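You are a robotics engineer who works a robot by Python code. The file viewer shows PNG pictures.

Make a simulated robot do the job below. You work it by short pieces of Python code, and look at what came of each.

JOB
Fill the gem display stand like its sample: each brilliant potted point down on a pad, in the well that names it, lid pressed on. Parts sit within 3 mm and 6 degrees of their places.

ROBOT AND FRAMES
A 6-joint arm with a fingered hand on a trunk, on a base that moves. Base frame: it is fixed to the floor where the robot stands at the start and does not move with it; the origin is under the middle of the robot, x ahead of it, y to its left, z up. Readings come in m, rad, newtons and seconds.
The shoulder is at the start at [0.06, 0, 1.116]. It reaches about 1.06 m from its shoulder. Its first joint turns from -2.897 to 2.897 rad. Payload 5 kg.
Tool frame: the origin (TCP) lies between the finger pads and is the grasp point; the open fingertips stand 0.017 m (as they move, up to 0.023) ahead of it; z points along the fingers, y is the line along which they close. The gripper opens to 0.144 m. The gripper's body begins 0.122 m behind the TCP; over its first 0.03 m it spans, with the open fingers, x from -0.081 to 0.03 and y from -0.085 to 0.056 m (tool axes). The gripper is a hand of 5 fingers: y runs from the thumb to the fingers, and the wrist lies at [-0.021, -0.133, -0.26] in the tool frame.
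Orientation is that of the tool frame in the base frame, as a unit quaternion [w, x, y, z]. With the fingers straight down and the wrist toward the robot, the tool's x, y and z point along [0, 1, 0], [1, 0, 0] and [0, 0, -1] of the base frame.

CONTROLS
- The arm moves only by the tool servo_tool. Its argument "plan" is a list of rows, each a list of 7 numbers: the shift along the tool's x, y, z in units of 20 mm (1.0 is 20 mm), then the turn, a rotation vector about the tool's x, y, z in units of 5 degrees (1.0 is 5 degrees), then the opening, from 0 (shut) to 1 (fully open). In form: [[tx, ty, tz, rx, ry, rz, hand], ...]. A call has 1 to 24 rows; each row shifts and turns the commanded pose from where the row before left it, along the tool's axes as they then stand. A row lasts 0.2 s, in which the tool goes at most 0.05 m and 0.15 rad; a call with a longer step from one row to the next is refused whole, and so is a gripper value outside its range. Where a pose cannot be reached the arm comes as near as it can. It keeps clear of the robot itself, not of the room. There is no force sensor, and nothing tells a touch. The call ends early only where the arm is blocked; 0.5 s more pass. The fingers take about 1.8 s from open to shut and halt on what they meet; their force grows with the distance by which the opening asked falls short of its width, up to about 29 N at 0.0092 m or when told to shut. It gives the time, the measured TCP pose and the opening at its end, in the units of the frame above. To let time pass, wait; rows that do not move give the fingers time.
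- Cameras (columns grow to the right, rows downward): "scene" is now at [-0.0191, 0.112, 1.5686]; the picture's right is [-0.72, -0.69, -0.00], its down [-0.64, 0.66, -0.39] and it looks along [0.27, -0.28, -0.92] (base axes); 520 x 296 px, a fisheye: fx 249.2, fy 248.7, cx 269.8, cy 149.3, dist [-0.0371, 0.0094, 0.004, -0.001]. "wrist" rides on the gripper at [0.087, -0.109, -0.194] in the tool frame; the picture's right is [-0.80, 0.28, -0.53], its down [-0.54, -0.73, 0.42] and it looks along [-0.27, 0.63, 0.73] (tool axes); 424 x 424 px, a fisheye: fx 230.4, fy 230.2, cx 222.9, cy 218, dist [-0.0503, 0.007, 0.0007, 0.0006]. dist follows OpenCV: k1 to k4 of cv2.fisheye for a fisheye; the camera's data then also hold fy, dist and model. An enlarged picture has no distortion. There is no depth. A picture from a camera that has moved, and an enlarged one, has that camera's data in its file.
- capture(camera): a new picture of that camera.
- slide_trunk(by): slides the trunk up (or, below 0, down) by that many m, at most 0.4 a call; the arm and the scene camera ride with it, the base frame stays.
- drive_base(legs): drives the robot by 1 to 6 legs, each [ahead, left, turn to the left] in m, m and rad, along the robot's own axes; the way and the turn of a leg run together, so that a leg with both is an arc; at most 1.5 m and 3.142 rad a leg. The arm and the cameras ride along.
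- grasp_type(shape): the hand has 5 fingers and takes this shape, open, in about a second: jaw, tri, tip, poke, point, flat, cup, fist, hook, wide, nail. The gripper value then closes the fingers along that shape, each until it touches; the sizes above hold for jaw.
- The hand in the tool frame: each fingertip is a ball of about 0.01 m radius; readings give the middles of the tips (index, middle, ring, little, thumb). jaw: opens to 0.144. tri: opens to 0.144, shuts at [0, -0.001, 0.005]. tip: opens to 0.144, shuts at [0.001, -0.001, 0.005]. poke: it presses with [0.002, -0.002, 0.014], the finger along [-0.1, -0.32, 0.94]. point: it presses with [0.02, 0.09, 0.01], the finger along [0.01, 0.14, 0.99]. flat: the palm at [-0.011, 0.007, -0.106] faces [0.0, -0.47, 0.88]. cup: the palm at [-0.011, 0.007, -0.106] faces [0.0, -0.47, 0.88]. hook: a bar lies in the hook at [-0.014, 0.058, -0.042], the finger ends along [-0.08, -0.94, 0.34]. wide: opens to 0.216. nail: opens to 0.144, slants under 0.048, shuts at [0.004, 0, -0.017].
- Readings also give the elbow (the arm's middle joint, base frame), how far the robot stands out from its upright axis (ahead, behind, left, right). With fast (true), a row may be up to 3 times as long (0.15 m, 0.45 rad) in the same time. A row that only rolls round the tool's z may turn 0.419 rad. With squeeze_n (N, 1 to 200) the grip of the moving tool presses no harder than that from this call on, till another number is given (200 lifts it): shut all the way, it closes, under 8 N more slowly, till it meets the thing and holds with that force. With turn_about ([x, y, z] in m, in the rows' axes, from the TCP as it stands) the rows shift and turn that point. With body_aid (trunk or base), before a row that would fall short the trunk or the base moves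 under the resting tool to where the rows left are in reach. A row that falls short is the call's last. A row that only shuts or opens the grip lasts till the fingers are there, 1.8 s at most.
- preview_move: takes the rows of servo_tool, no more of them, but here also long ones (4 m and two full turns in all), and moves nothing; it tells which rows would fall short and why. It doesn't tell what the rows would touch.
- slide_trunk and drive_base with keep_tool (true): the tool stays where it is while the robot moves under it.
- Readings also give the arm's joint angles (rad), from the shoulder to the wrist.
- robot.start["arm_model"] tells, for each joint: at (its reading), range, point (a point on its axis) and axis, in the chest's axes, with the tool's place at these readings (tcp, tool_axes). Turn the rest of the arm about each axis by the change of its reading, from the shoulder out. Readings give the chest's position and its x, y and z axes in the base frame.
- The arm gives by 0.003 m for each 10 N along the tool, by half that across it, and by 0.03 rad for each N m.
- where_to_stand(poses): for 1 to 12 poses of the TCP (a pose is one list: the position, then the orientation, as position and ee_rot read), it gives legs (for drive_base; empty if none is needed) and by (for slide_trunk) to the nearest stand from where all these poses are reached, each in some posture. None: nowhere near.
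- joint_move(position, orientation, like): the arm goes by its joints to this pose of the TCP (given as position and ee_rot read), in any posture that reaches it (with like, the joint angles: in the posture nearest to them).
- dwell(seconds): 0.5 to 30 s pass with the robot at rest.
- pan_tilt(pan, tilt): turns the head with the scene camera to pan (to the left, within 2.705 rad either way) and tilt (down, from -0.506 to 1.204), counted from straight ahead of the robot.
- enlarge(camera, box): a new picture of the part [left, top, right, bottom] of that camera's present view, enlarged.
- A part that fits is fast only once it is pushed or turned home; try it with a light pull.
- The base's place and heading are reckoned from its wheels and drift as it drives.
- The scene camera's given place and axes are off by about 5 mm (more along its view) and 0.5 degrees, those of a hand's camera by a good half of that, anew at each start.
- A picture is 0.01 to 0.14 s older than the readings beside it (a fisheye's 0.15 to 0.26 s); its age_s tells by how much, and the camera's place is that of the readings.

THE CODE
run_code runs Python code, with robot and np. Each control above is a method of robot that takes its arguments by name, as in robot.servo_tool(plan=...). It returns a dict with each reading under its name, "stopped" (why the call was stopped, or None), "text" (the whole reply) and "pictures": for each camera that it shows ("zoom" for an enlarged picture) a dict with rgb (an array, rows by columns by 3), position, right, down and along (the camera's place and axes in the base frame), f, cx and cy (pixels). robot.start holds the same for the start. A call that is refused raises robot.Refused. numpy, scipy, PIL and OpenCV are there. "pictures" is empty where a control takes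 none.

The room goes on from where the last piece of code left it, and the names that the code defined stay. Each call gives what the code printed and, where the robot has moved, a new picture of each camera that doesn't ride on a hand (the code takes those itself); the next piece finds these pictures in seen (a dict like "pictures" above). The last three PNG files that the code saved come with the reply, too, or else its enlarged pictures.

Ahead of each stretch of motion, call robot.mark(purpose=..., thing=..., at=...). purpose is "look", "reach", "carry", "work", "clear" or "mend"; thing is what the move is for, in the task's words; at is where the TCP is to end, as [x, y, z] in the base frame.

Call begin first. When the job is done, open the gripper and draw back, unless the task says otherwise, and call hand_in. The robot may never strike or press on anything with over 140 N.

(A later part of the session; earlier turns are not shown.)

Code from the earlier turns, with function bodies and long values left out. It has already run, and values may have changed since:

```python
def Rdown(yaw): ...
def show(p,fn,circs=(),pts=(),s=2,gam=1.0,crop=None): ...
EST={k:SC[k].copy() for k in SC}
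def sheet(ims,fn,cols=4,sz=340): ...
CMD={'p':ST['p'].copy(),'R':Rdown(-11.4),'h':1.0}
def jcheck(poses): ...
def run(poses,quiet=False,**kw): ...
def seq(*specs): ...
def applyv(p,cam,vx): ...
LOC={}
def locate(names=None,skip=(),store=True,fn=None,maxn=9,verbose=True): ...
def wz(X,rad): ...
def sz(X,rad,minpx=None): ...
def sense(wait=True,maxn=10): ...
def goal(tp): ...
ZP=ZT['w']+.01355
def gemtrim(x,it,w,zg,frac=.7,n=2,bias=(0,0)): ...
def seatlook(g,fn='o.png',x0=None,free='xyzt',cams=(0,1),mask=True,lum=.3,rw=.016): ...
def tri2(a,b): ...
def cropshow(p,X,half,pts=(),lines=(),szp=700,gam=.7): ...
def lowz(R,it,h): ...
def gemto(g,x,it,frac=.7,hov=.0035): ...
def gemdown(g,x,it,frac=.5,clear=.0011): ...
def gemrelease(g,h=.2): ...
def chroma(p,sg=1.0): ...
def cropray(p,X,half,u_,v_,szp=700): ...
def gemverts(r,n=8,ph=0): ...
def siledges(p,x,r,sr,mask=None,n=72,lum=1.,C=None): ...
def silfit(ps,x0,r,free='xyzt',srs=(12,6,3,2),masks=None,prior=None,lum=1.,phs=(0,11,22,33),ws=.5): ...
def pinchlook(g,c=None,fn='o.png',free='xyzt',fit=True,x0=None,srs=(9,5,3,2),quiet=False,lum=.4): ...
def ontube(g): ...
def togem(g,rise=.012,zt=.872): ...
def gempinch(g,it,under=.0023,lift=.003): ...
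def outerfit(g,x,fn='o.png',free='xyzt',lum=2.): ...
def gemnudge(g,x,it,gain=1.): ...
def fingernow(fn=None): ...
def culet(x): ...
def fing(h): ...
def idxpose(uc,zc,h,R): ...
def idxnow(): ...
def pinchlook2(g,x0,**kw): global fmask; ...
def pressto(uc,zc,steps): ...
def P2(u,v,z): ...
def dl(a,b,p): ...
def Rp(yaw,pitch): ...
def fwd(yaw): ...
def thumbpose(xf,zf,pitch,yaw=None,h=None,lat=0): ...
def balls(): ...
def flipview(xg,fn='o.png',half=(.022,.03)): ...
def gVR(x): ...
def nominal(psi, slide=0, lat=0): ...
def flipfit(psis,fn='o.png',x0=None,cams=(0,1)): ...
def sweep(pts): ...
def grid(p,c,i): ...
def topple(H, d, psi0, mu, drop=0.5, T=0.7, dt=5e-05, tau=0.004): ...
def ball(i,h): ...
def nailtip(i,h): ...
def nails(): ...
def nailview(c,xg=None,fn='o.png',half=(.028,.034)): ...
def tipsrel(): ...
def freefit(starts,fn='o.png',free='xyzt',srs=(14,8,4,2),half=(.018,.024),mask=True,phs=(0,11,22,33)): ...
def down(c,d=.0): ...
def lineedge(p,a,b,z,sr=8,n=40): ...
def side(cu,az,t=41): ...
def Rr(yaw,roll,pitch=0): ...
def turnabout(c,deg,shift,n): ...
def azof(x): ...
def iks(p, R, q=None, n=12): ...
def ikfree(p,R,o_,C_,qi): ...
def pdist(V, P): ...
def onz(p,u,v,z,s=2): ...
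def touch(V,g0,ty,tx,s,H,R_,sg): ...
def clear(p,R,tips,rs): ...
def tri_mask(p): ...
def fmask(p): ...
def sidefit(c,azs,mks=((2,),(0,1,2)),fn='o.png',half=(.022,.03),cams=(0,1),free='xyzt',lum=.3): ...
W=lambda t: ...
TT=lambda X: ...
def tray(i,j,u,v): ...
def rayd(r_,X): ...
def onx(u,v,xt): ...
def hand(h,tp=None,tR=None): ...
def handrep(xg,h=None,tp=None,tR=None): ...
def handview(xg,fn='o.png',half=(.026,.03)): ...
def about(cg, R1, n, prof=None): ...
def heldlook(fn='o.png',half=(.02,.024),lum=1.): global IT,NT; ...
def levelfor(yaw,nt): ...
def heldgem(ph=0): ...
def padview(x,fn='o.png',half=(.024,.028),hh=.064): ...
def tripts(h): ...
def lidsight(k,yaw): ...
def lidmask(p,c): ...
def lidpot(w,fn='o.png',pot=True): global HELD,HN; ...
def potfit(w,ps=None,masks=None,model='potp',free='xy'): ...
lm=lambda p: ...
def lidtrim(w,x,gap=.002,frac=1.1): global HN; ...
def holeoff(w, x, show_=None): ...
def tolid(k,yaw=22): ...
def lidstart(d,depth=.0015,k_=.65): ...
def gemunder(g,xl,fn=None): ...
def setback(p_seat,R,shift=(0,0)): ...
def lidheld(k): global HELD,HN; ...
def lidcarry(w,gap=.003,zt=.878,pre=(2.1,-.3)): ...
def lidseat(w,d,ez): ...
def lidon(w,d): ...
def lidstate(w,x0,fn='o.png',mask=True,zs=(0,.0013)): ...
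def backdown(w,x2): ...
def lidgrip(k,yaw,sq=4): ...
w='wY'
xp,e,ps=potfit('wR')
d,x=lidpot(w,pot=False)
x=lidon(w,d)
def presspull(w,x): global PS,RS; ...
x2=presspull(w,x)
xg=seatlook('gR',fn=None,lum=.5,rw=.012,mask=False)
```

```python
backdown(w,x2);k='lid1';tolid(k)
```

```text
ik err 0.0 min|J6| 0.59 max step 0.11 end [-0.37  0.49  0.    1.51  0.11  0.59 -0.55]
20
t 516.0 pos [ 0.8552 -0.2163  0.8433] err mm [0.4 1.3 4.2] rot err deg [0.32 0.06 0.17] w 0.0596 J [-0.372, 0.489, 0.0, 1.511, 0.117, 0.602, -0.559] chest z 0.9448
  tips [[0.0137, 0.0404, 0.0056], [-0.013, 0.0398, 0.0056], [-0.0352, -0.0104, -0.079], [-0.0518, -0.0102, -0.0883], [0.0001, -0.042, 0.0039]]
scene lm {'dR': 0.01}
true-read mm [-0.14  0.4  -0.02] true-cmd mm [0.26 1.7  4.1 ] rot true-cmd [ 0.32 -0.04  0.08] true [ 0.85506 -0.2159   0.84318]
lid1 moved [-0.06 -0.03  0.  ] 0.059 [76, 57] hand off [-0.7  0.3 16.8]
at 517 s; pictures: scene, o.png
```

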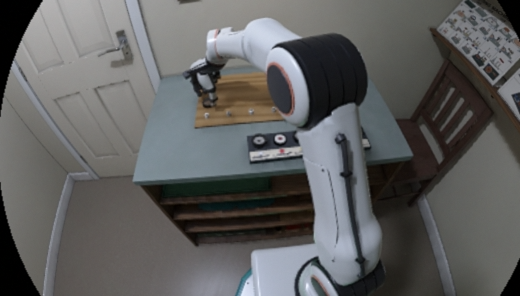

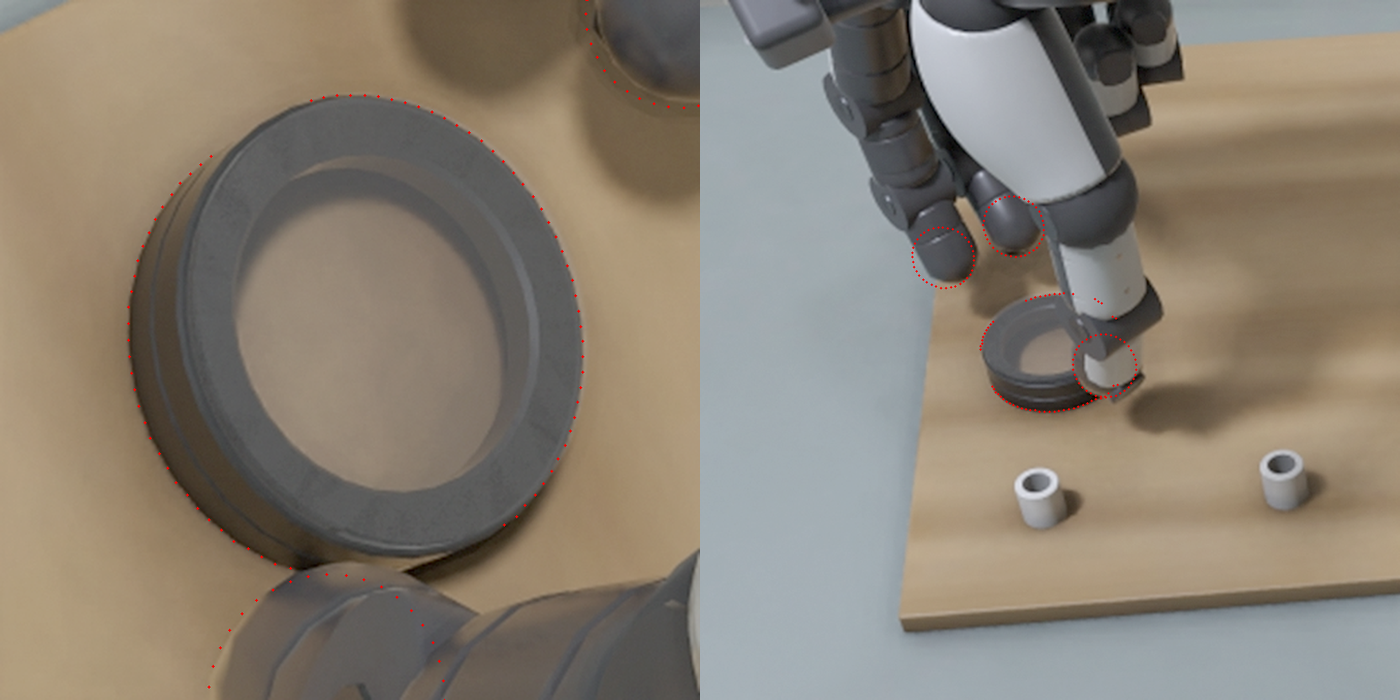

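```python
lidgrip(k,22)
```

```text
high by 0.0
t 519.5 pos [ 0.8545 -0.2176  0.8263] err mm [-1.   0.4  4.1] rot err deg [0.32 0.06 0.17] w 0.0401 J [-0.37, 0.506, 0.0, 1.529, 0.145, 0.565, -0.571] chest z 0.9448
  tips [[0.0121, 0.0287, 0.0057], [-0.0129, 0.029, 0.0047], [-0.0351, -0.01, -0.0849], [-0.0509, -0.0112, -0.0942], [0.0002, -0.0324, 0.004]]
scene lm {'dR': 0.01}
true-read mm [0.56 0.85 0.11] true-cmd mm [-0.4   1.21  4.17] rot true-cmd [ 0.24 -0.06  0.12] true [ 0.85506 -0.21675  0.82641]
lid1 shift [-0.68 -0.47  0.  ] 0.07 in tool [ 0.31 -0.22  5.41] free fit [-0.58 -0.09  0.68] [ 1.5 -0.9] 0.047 TCP over board 16.9
at 519 s; pictures: scene, o.png
```

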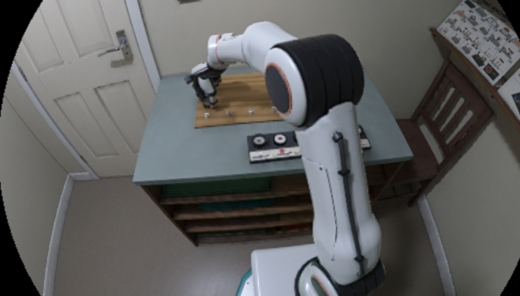

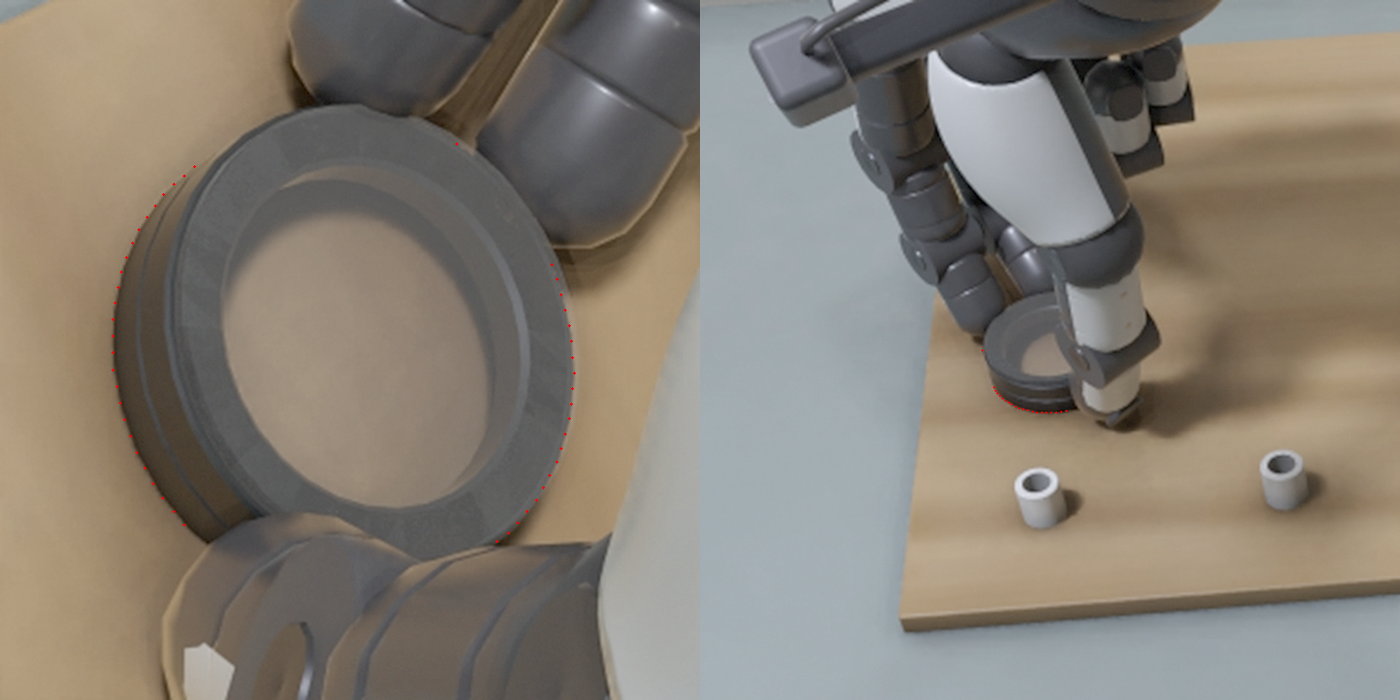

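```python
w='wR';EM=np.array([.0005,.0008]);lidcarry(w,gap=.004,pre=(1.5,-.9));d,x=lidpot(w,pot=False)
```

```text
ik err 0.0 min|J6| 0.56 max step 0.12 end [ 0.05 -0.19  0.    2.32  0.48  0.67 -1.28]
18 rows
t 524.1 pos [ 0.6004 -0.4075  0.8539] err mm [-0.7  0.7  2.7] rot err deg [ 0.04 -0.19  0.02] w 0.0391 J [0.042, -0.19, 0.0, 2.314, 0.476, 0.672, -1.274] chest z 0.9466
  tips [[0.0121, 0.0287, 0.0057], [-0.0127, 0.0289, 0.0057], [-0.0351, -0.0085, -0.0879], [-0.0523, -0.0096, -0.0972], [0.0002, -0.0324, 0.004]]
scene lm {'dR': 0.04, 'dY': 0.01, 'dG': 0.08, 'dB': 0.08, 'dP': 0.02}
true-read mm [ 1.05 -0.25  0.4 ] true-cmd mm [0.32 0.42 3.2 ] rot true-cmd [ 0.09 -0.24 -0.14] true [ 0.60145 -0.40775  0.8544 ]
lid in tool [ 0.41 -0.63  5.4 ] tilt [-0.5  0.3] m 0.041 [46, 41] | bottom to rim [-0.63 -0.52  5.52]
at 525 s; pictures: scene, o.png
```

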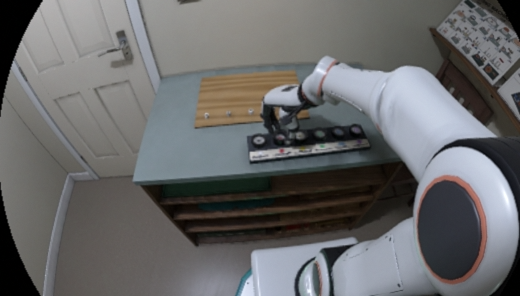

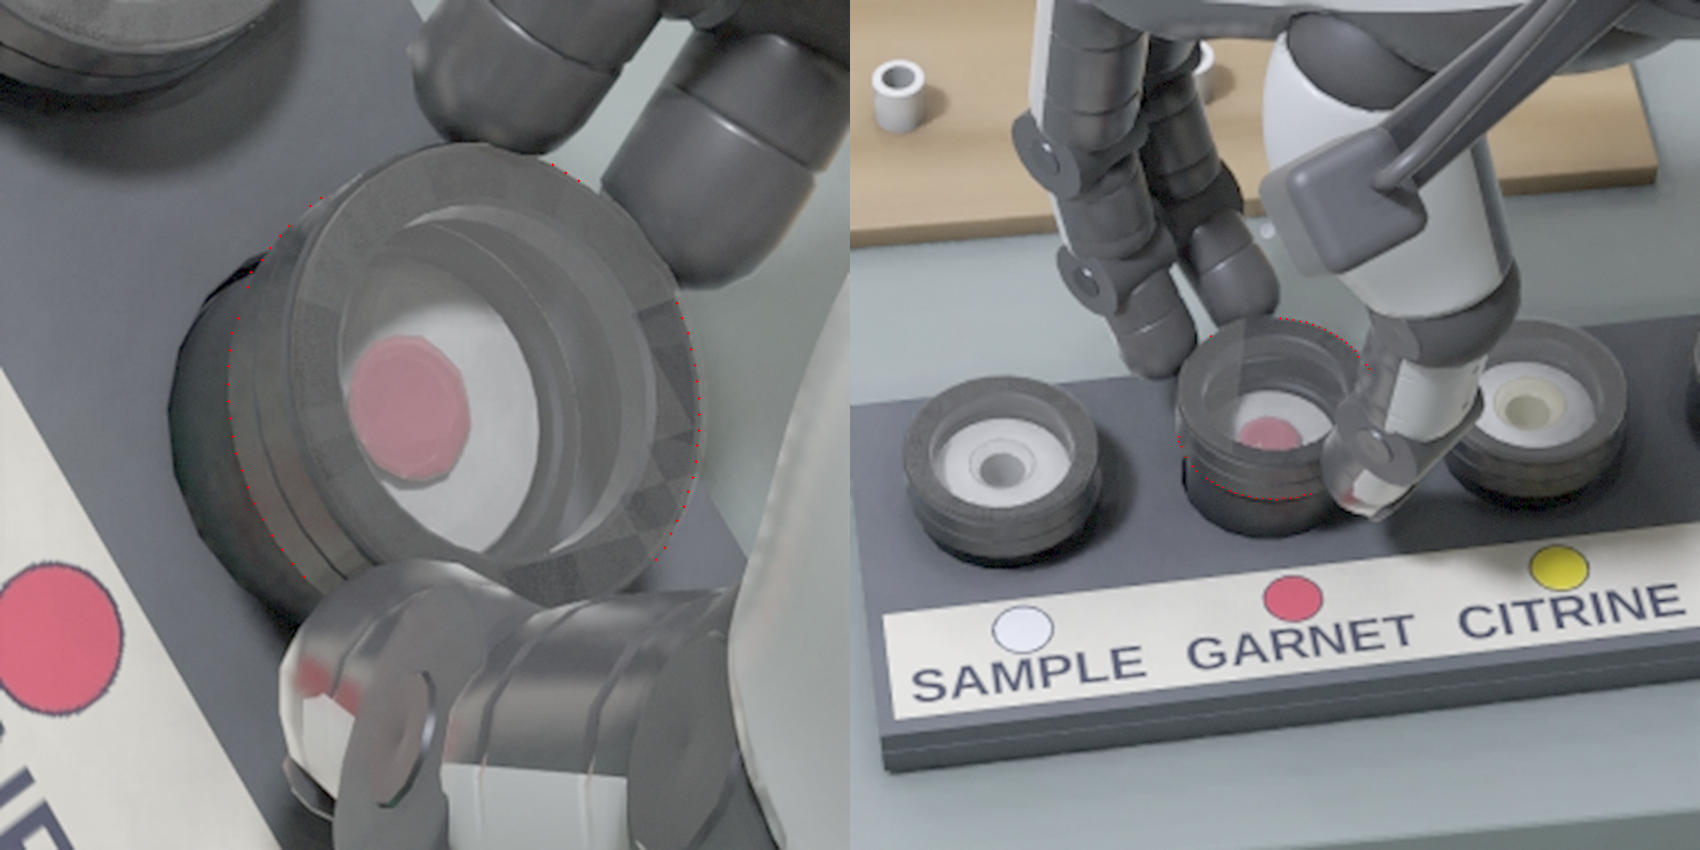

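```python
lidtrim(w,x,gap=.0018,frac=.6);d,x=lidpot(w,pot=False)
_=seatlook('gR',fn=None,lum=.5,rw=.012,mask=False,cams=(0,),free='xyt',x0=xg)
```

```text
scene lm {'dR': 0.04, 'dY': 0.01, 'dG': 0.08, 'dB': 0.08, 'dP': 0.02}
true-read mm [-0.2   0.99 -0.69] true-cmd mm [0.78 0.83 3.22] rot true-cmd [ 0.28 -0.16 -0.17] true [ 0.6025  -0.40691  0.85071]
lid in tool [ 0.35 -0.56  5.57] tilt [-0.3 -0.3] m 0.054 [48, 37] | bottom to rim [0.62 0.38 1.65]
gR rel hole [-0.32  0.25  2.08] tilt [2.  2.3] = 3.1 m 0.028 [96]
at 526 s; pictures: scene, o.png
```

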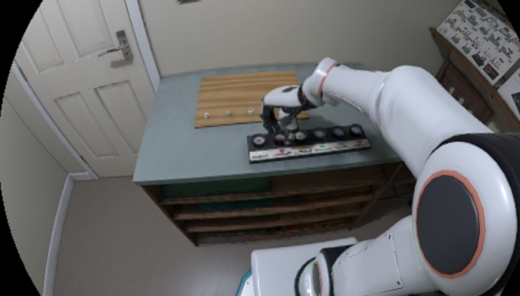

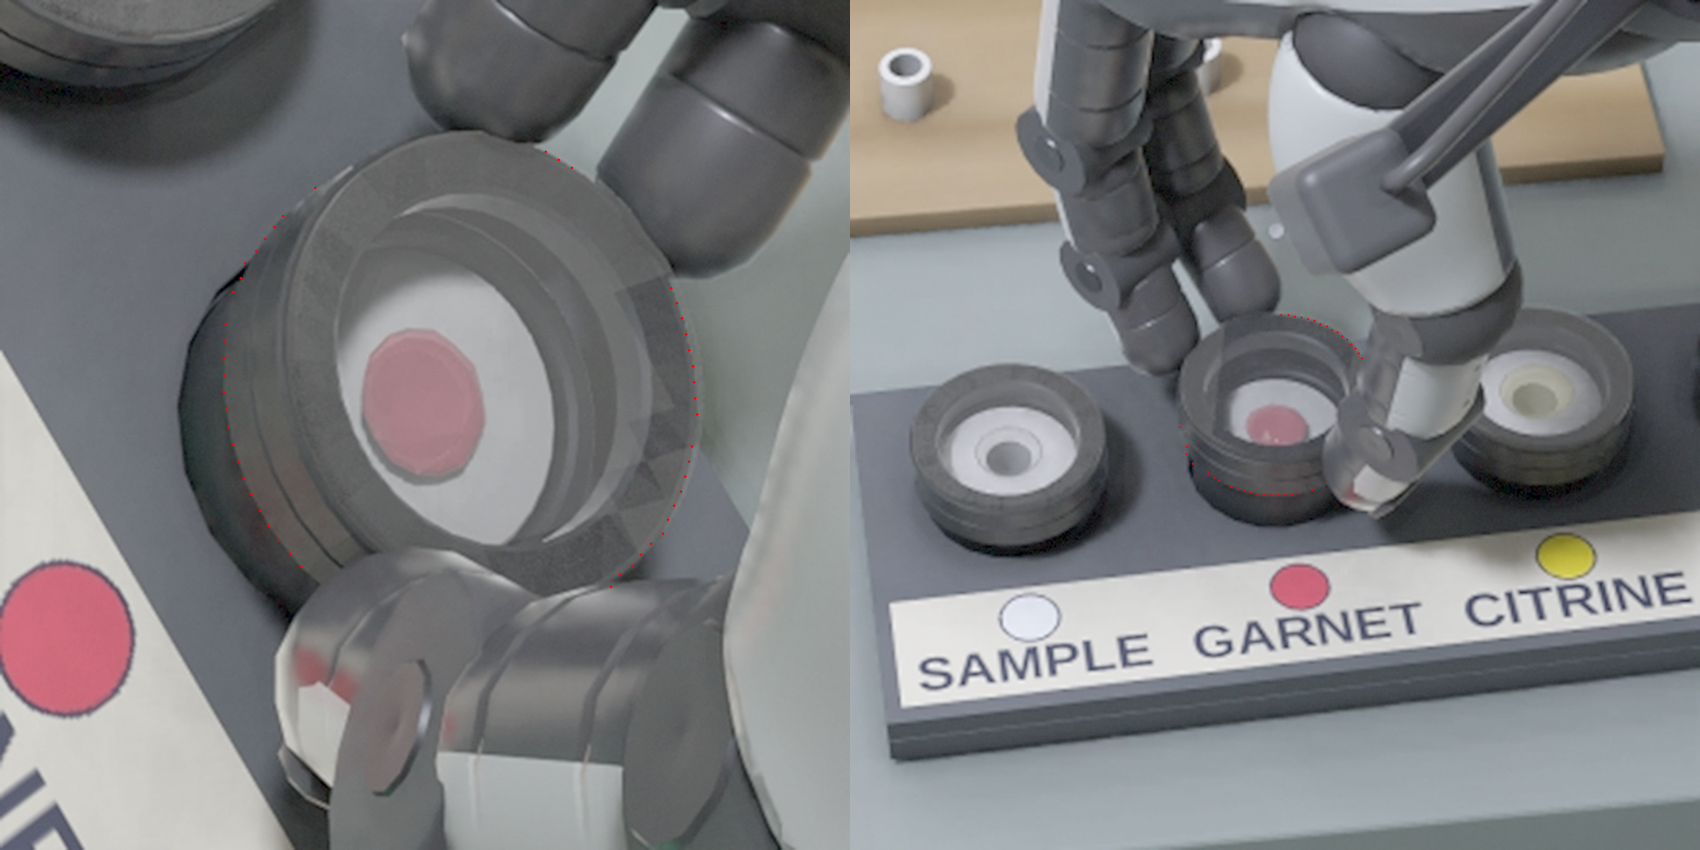

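```python
EM=np.array([.0007,.0007]);x=lidon(w,d)
```

```text
lateral [-0.56 -0.3 ]
scene lm {'dR': 0.04, 'dY': 0.01, 'dG': 0.08, 'dB': 0.08, 'dP': 0.02}
true-read mm [ 0.25 -0.72 -0.5 ] true-cmd mm [0.39 0.42 3.26] rot true-cmd [ 0.3  -0.19 -0.16] true [ 0.60155 -0.40762  0.8469 ]
lid in tool [ 0.42 -0.34  5.88] tilt [-0.3 -0.2] m 0.061 [44, 44] | bottom to rim [-0.18 -0.19 -2.47]
lid top by hand [ 0.6017 -0.4071  0.8383] true-cmd [1.   0.63 3.62]
t 530.7 pos [ 0.6016 -0.4075  0.8393] err mm [0.4 0.4 3.3] rot err deg [ 0.29 -0.26 -0.14] w 0.0412 J [0.045, -0.164, 0.0, 2.334, 0.545, 0.637, -1.326] chest z 0.9466
  tips [[0.0131, 0.0306, 0.0061], [-0.0131, 0.0295, 0.0058], [-0.0358, -0.0105, -0.0804], [-0.0511, -0.0122, -0.0887], [0.0002, -0.0324, 0.004]]
scene lm {'dR': 0.04, 'dY': 0.01, 'dG': 0.08, 'dB': 0.08, 'dP': 0.02}
true-read mm [0.57 0.5  0.33] true-cmd mm [0.82 0.94 3.55] rot true-cmd [ 0.3  -0.18 -0.16] true [ 0.60207 -0.407    0.83953]
wR lid top [ 0.6026 -0.4066  0.8389] rel well [1.   0.19] tilt [-0.4  0.2] 0.056 [48, 41]
  tips (over top, radius) [(-5.6, 33.4), (-4.4, 31.7), (-3.1, 33.1)]
gR rel lid [-1.53  0.68] tilt [1.6 1.6] = 2.3 m 0.021 96
at 531 s; pictures: scene, o.png
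```

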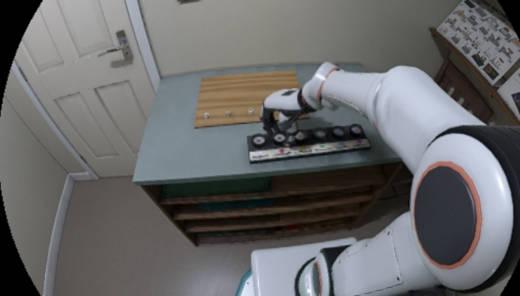

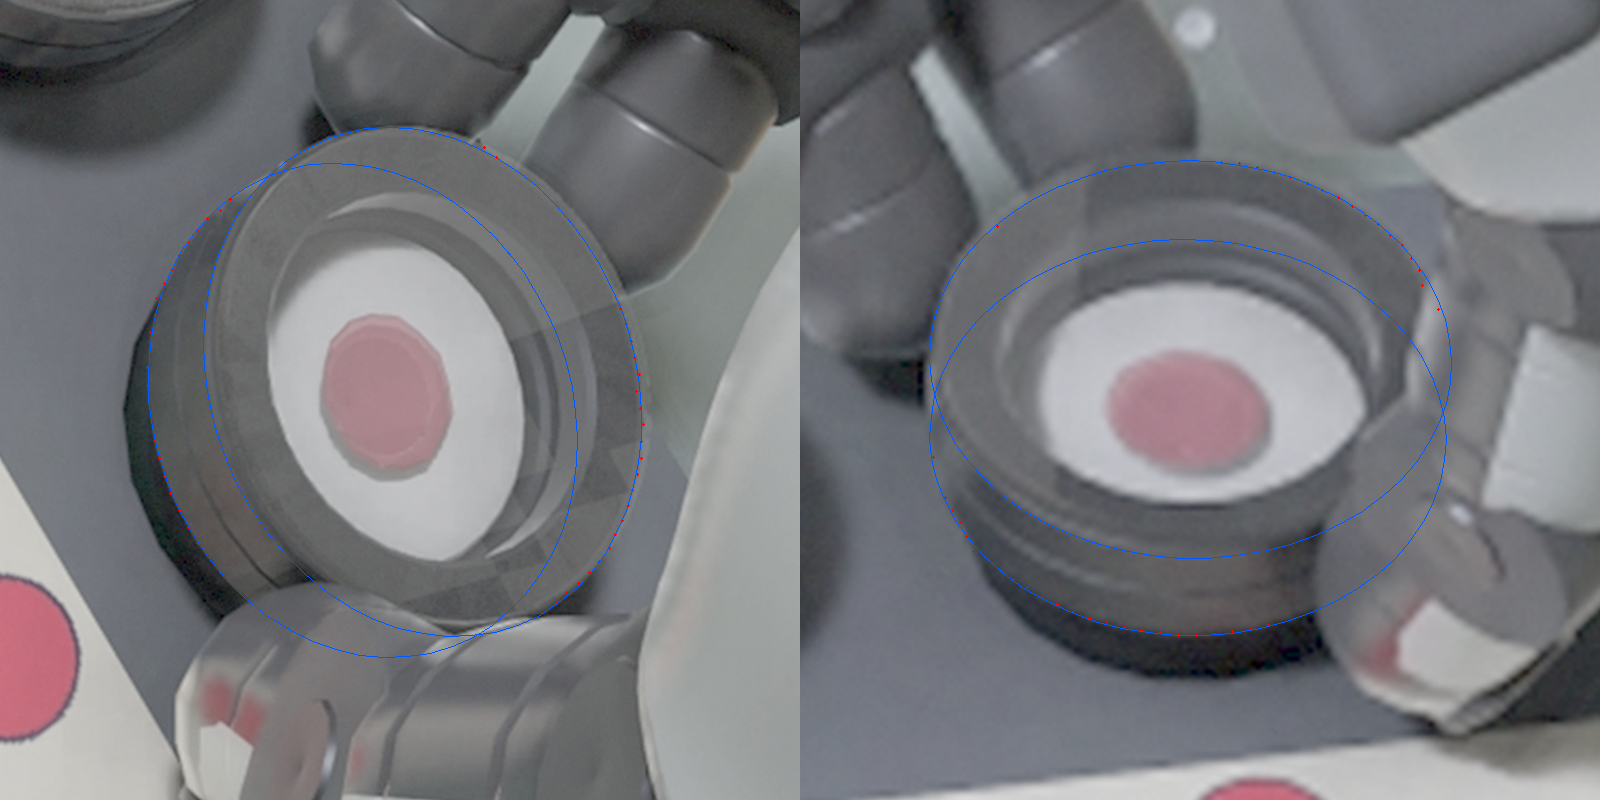

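```python
x2=presspull(w,x)
```

```text
pressed: true-cmd [0.91 0.51 6.98] TCP z 0.8365
scene lm {'dR': 0.03, 'dY': 0.01, 'dG': 0.08, 'dB': 0.08, 'dP': 0.02}
true-read mm [-0.4   0.96  0.06] true-cmd mm [0.3  0.68 2.72] rot true-cmd [ 0.3  -0.13 -0.17] true [ 0.6011  -0.40734  0.83986]
wR lid top [ 0.6021 -0.4064  0.8394] rel well [0.52 0.33] tilt [-0.  1.] 0.051 [44, 39]
  tips (over top, radius) [(-4.7, 31.0), (-4.6, 30.5), (-2.5, 30.8)]
gR rel lid [-0.41  0.36] tilt [1.3 2.9] = 3.2 m 0.027 96
at 534 s; pictures: scene, o.png
```

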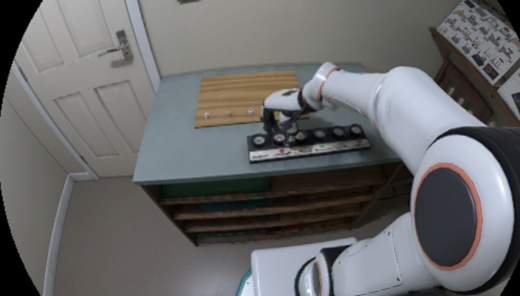

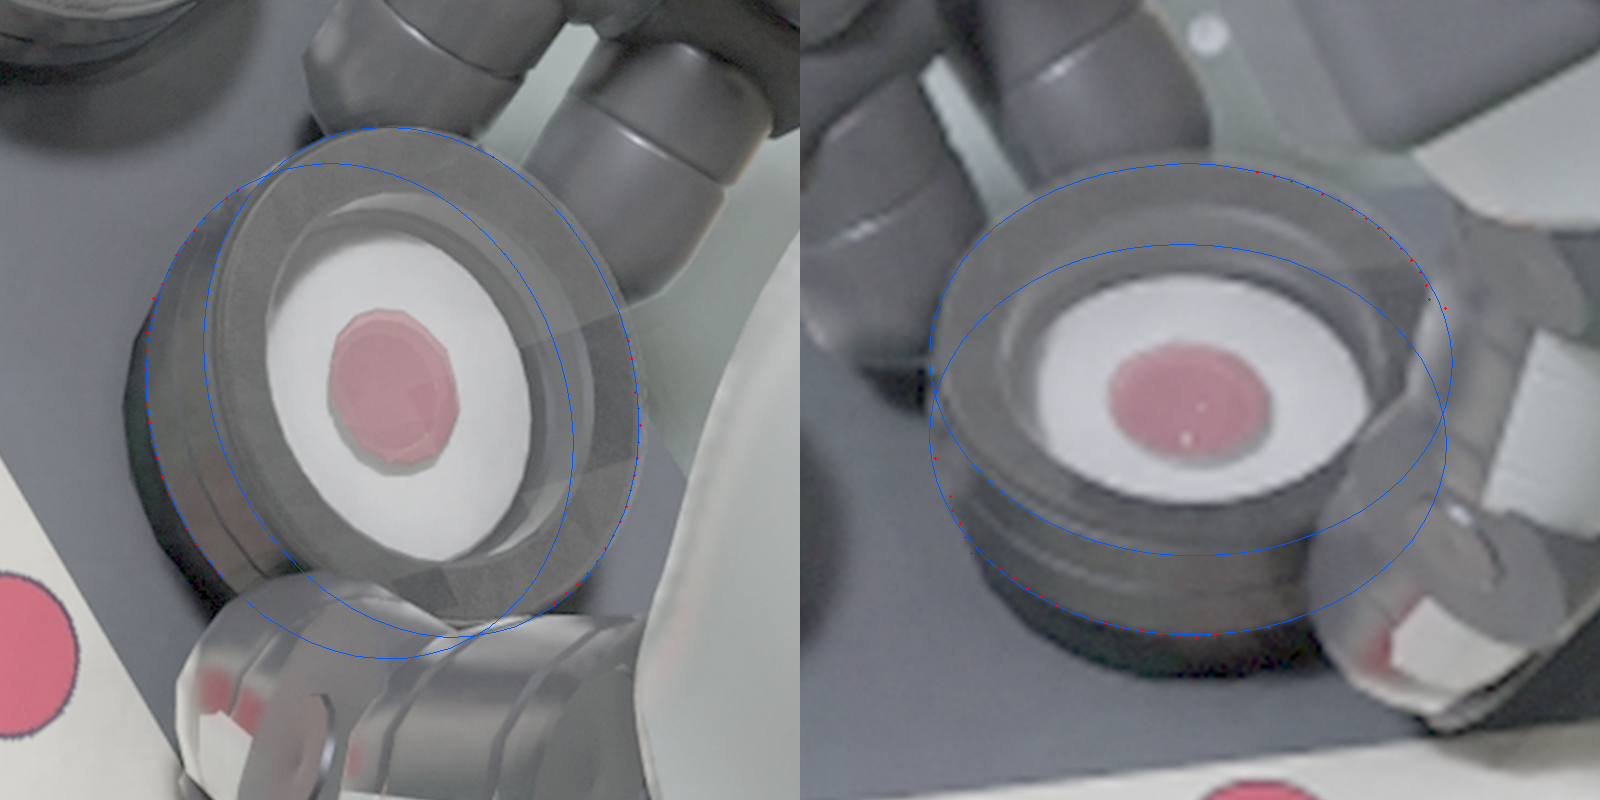

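```python
backdown(w,x2)
end=np.array([.60,-.67,.96]);robot.mark(purpose='clear',thing='gem display stand',at=end.tolist());p0=CMD['p'].copy()
pp=seq(([np.r_[p0[:2],.860]],dict(h1=.42,v=.008,vstart=.004,vend=.008,acc=.002)),([np.r_[p0[:2],.90],goal(end)],dict(R1=Rdown(22),h1=1.,v=.04,vstart=.012,vend=.01,acc=.009,blend=.04,hspan=(.12,.9))))
jcheck(pp);print(len(pp));run(pp,squeeze_n=200);sense()
FIN={};ims=[]
for w_ in('wR','wY','wG','wB','wP'):
    FIN[w_]=lidstate(w_,np.r_[EST[w_][:2],.8377,0,0],fn=None,mask=False,zs=(0,))
    try:gemunder('g'+w_[1],FIN[w_])
    except Exception as e:print(e)
EST['wS']=np.r_[.6116,-.3435,EST['wR'][2]];EST['potwS']=np.r_[.6116,-.3435,ZP]
FIN['wS']=lidstate('wS',np.r_[.6118,-.3436,.8377,0,0],fn=None,mask=False,zs=(0,))
for cam in(0,1):
    for w_ in('wS','wR','wY','wG','wB','wP'):
        c=FIN[w_][:3]-[0,0,.006];p=wz(c,.032) if cam==0 else sz(c,.03,minpx=24);ims.append(cropshow(p,c,.03,szp=330,gam=.55))
sheet(ims,'a.png',6,330)
z=sz(np.array([.57,-.50,.82]),.21);show(z,'b.png',s=2.4,gam=.7)
show(applyv(LOC['p'],'wrist',LOC['vx']),'c.png',s=2.2,gam=.6)
```

```text
ik err 0.0 min|J6| 0.64 max step 0.12 end [ 0.63  0.1   0.    1.75  0.3   1.33 -1.83]
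15
t 540.6 pos [ 0.5991 -0.6719  0.9601] err mm [-0.9 -0.1  2.5] rot err deg [0.54 0.19 0.17] w 0.1378 J [0.625, 0.105, 0.0, 1.74, 0.293, 1.349, -1.831] chest z 0.9445
  tips [[0.0121, 0.0811, 0.0055], [-0.0121, 0.0806, 0.005], [-0.0348, -0.0108, -0.0788], [-0.0503, -0.011, -0.0883], [-0.0006, -0.0836, 0.0035]]
scene lm {'dR': 0.04, 'dY': 0.01, 'dG': 0.07, 'dB': 0.1, 'dP': 0.03}
true-read mm [-0.38 -0.3   0.55] true-cmd mm [ 0.51 -0.07  2.11] rot true-cmd [0.38 0.07 0.04] true [ 0.60052 -0.6719   0.95975]
wR lid top [ 0.6015 -0.4068  0.8378] rel well [-0.08 -0.01] tilt [ 0.4 -0.1] 0.071 [72, 78]
  tips (over top, radius) [(118.1, 233.3), (118.5, 256.4), (120.7, 306.2)]
gR rel lid [-0.32  0.29] tilt [4.1 2.1] = 4.7 m 0.022 96
wY lid top [ 0.5918 -0.4697  0.8378] rel well [0.2  0.31] tilt [0.2 0. ] 0.056 [70, 79]
  tips (over top, radius) [(117.3, 178.6), (117.6, 201.9), (119.2, 243.5)]
gY rel lid [-0.03 -0.32] tilt [-1.5  1.1] = 1.9 m 0.027 96
wG lid top [ 0.582  -0.5324  0.8377] rel well [0.4  0.84] tilt [ 0.4 -0.1] 0.065 [72, 80]
  tips (over top, radius) [(117.2, 131.9), (117.6, 154.1), (119.8, 180.2)]
gG rel lid [-0.54 -0.3 ] tilt [3.  2.4] = 3.9 m 0.025 96
wB lid top [ 0.5716 -0.5971  0.8375] rel well [ 0.04 -0.67] tilt [ 0.6 -0.5] 0.064 [70, 80]
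  tips (over top, radius) [(116.4, 105.6), (116.8, 122.3), (120.2, 115.6)]
gB rel lid [0.12 0.86] tilt [3.8 0.8] = 3.9 m 0.028 96
wP lid top [ 0.562  -0.6595  0.8378] rel well [0.49 0.15] tilt [-0.4  0.1] 0.071 [79, 78]
  tips (over top, radius) [(117.1, 112.5), (117.2, 118.6), (117.9, 59.7)]
gP rel lid [-0.74 -0.4 ] tilt [-0.1  2.1] = 2.1 m 0.024 96
wS lid top [ 0.6119 -0.3435  0.8378] rel well [ 0.25 -0.01] tilt [ 0.2 -0.1] 0.057 [75, 79]
  tips (over top, radius) [(117.5, 292.4), (117.8, 315.1), (119.7, 370.6)]
at 550 s; pictures: scene, a.png, b.png, c.png
```

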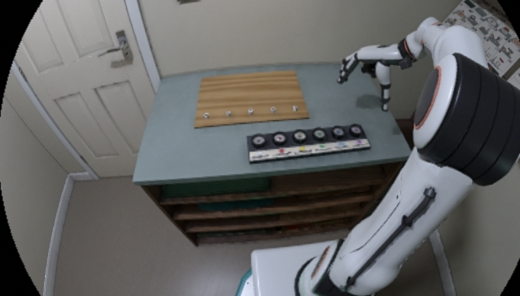

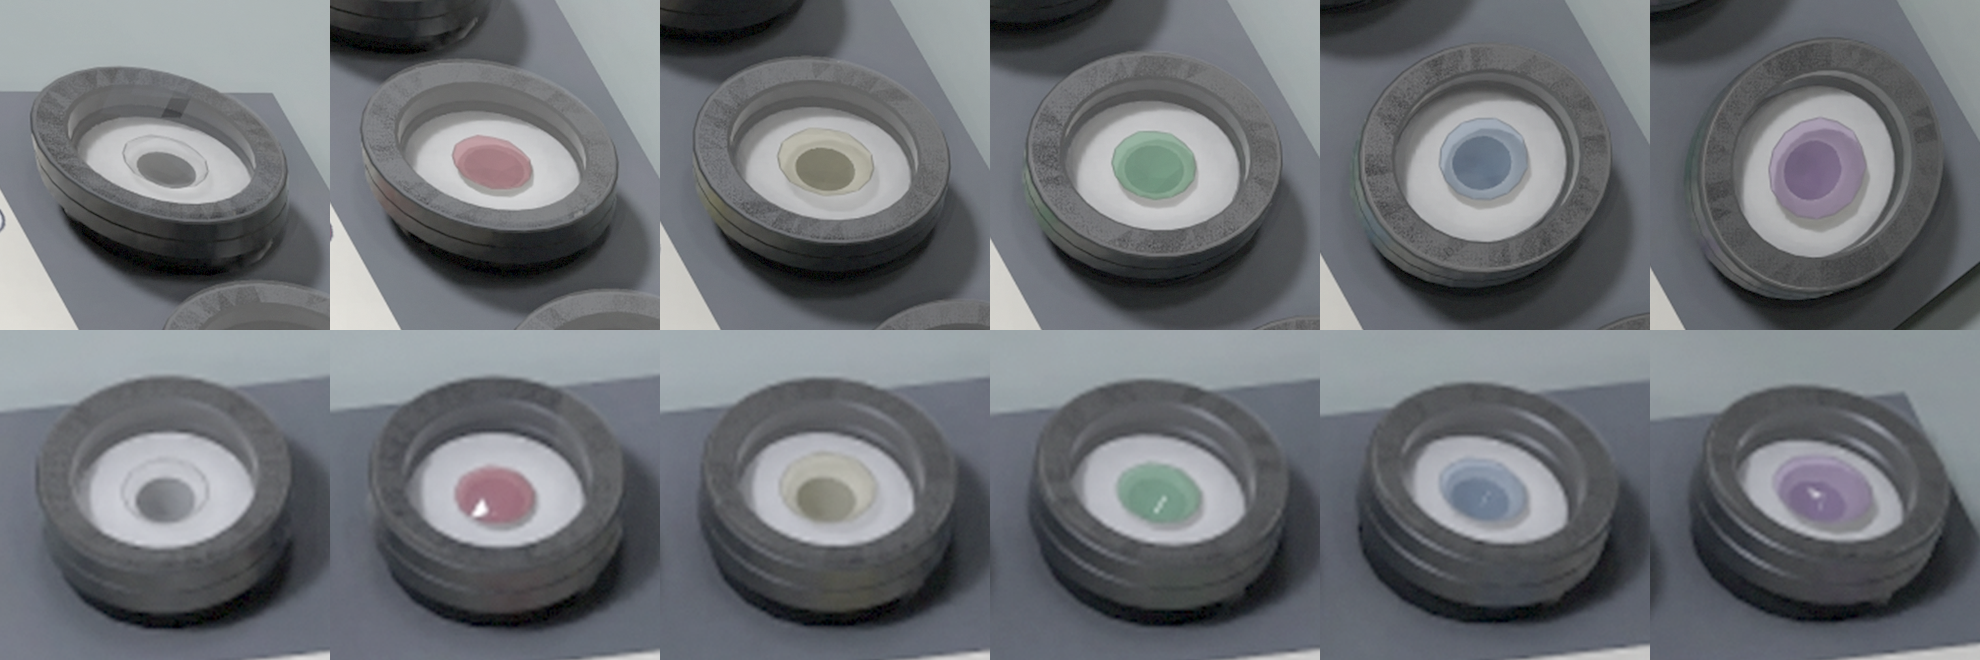

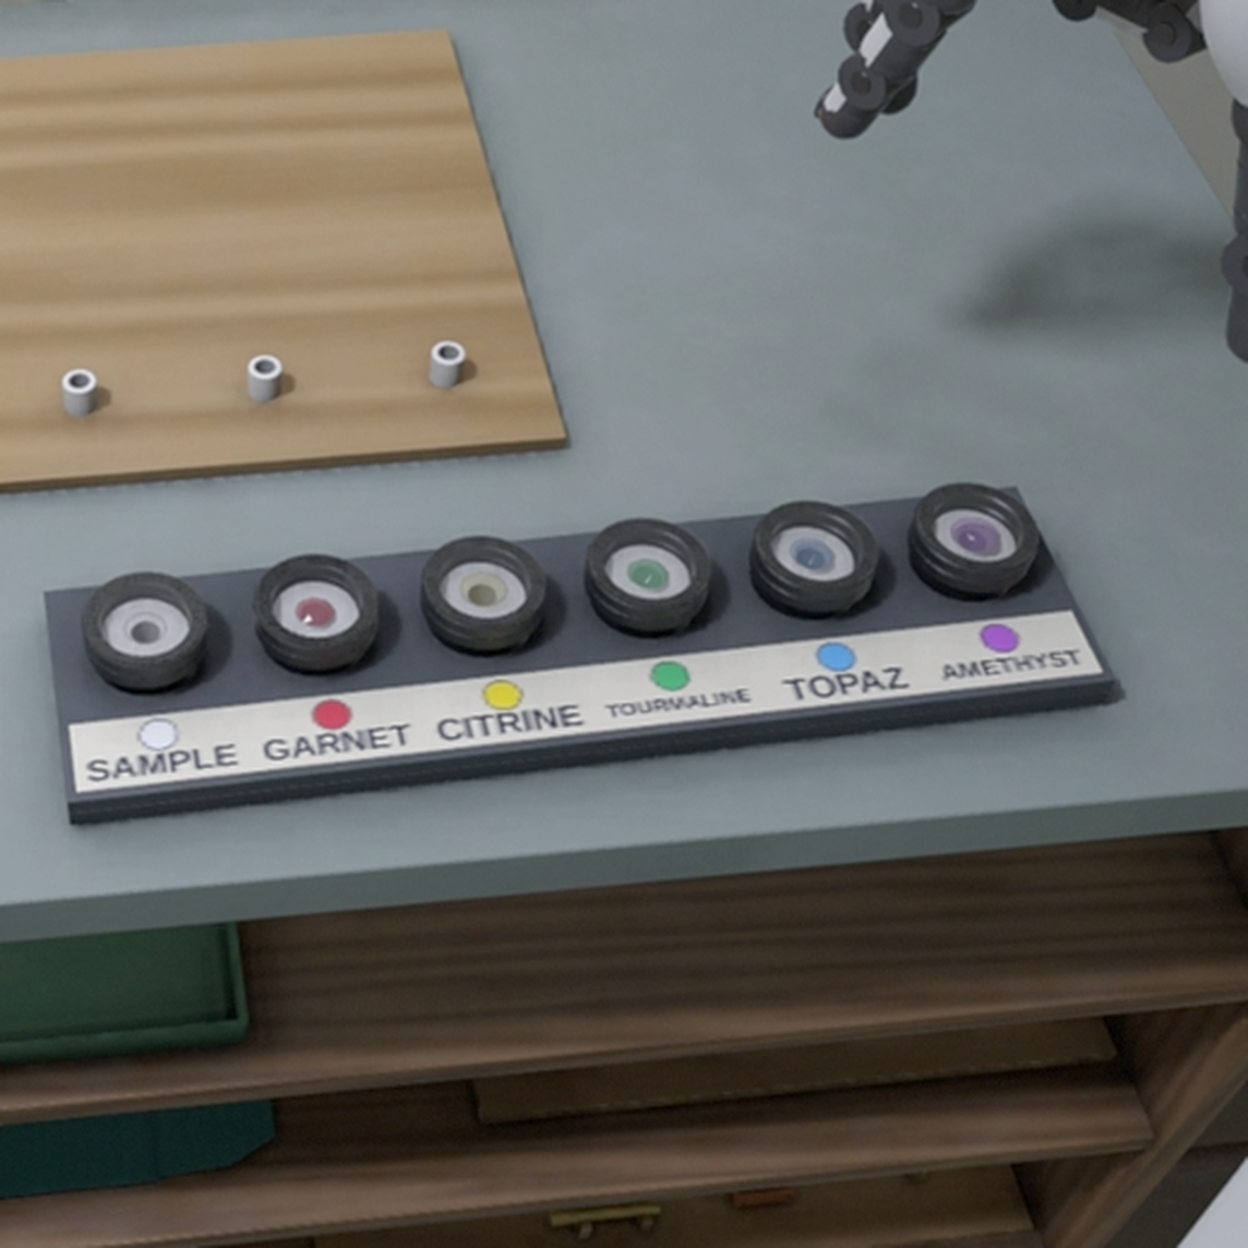

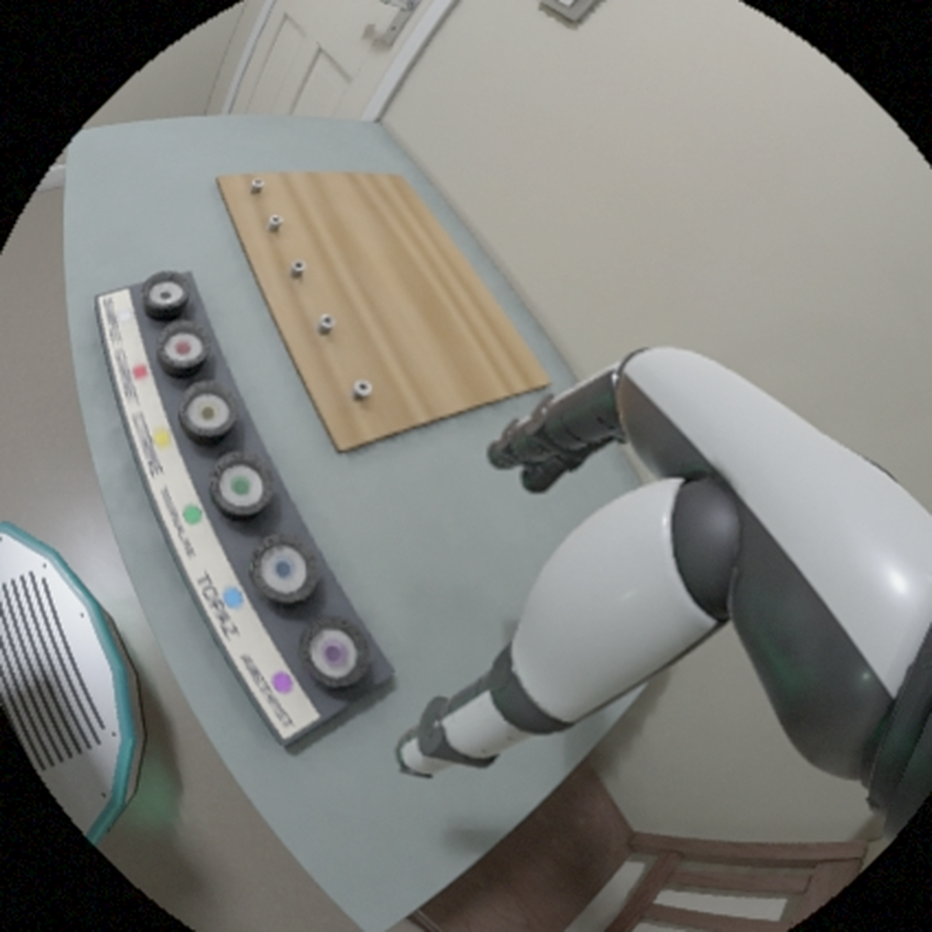

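Request:
hand_in()

```text
Handed in.
```

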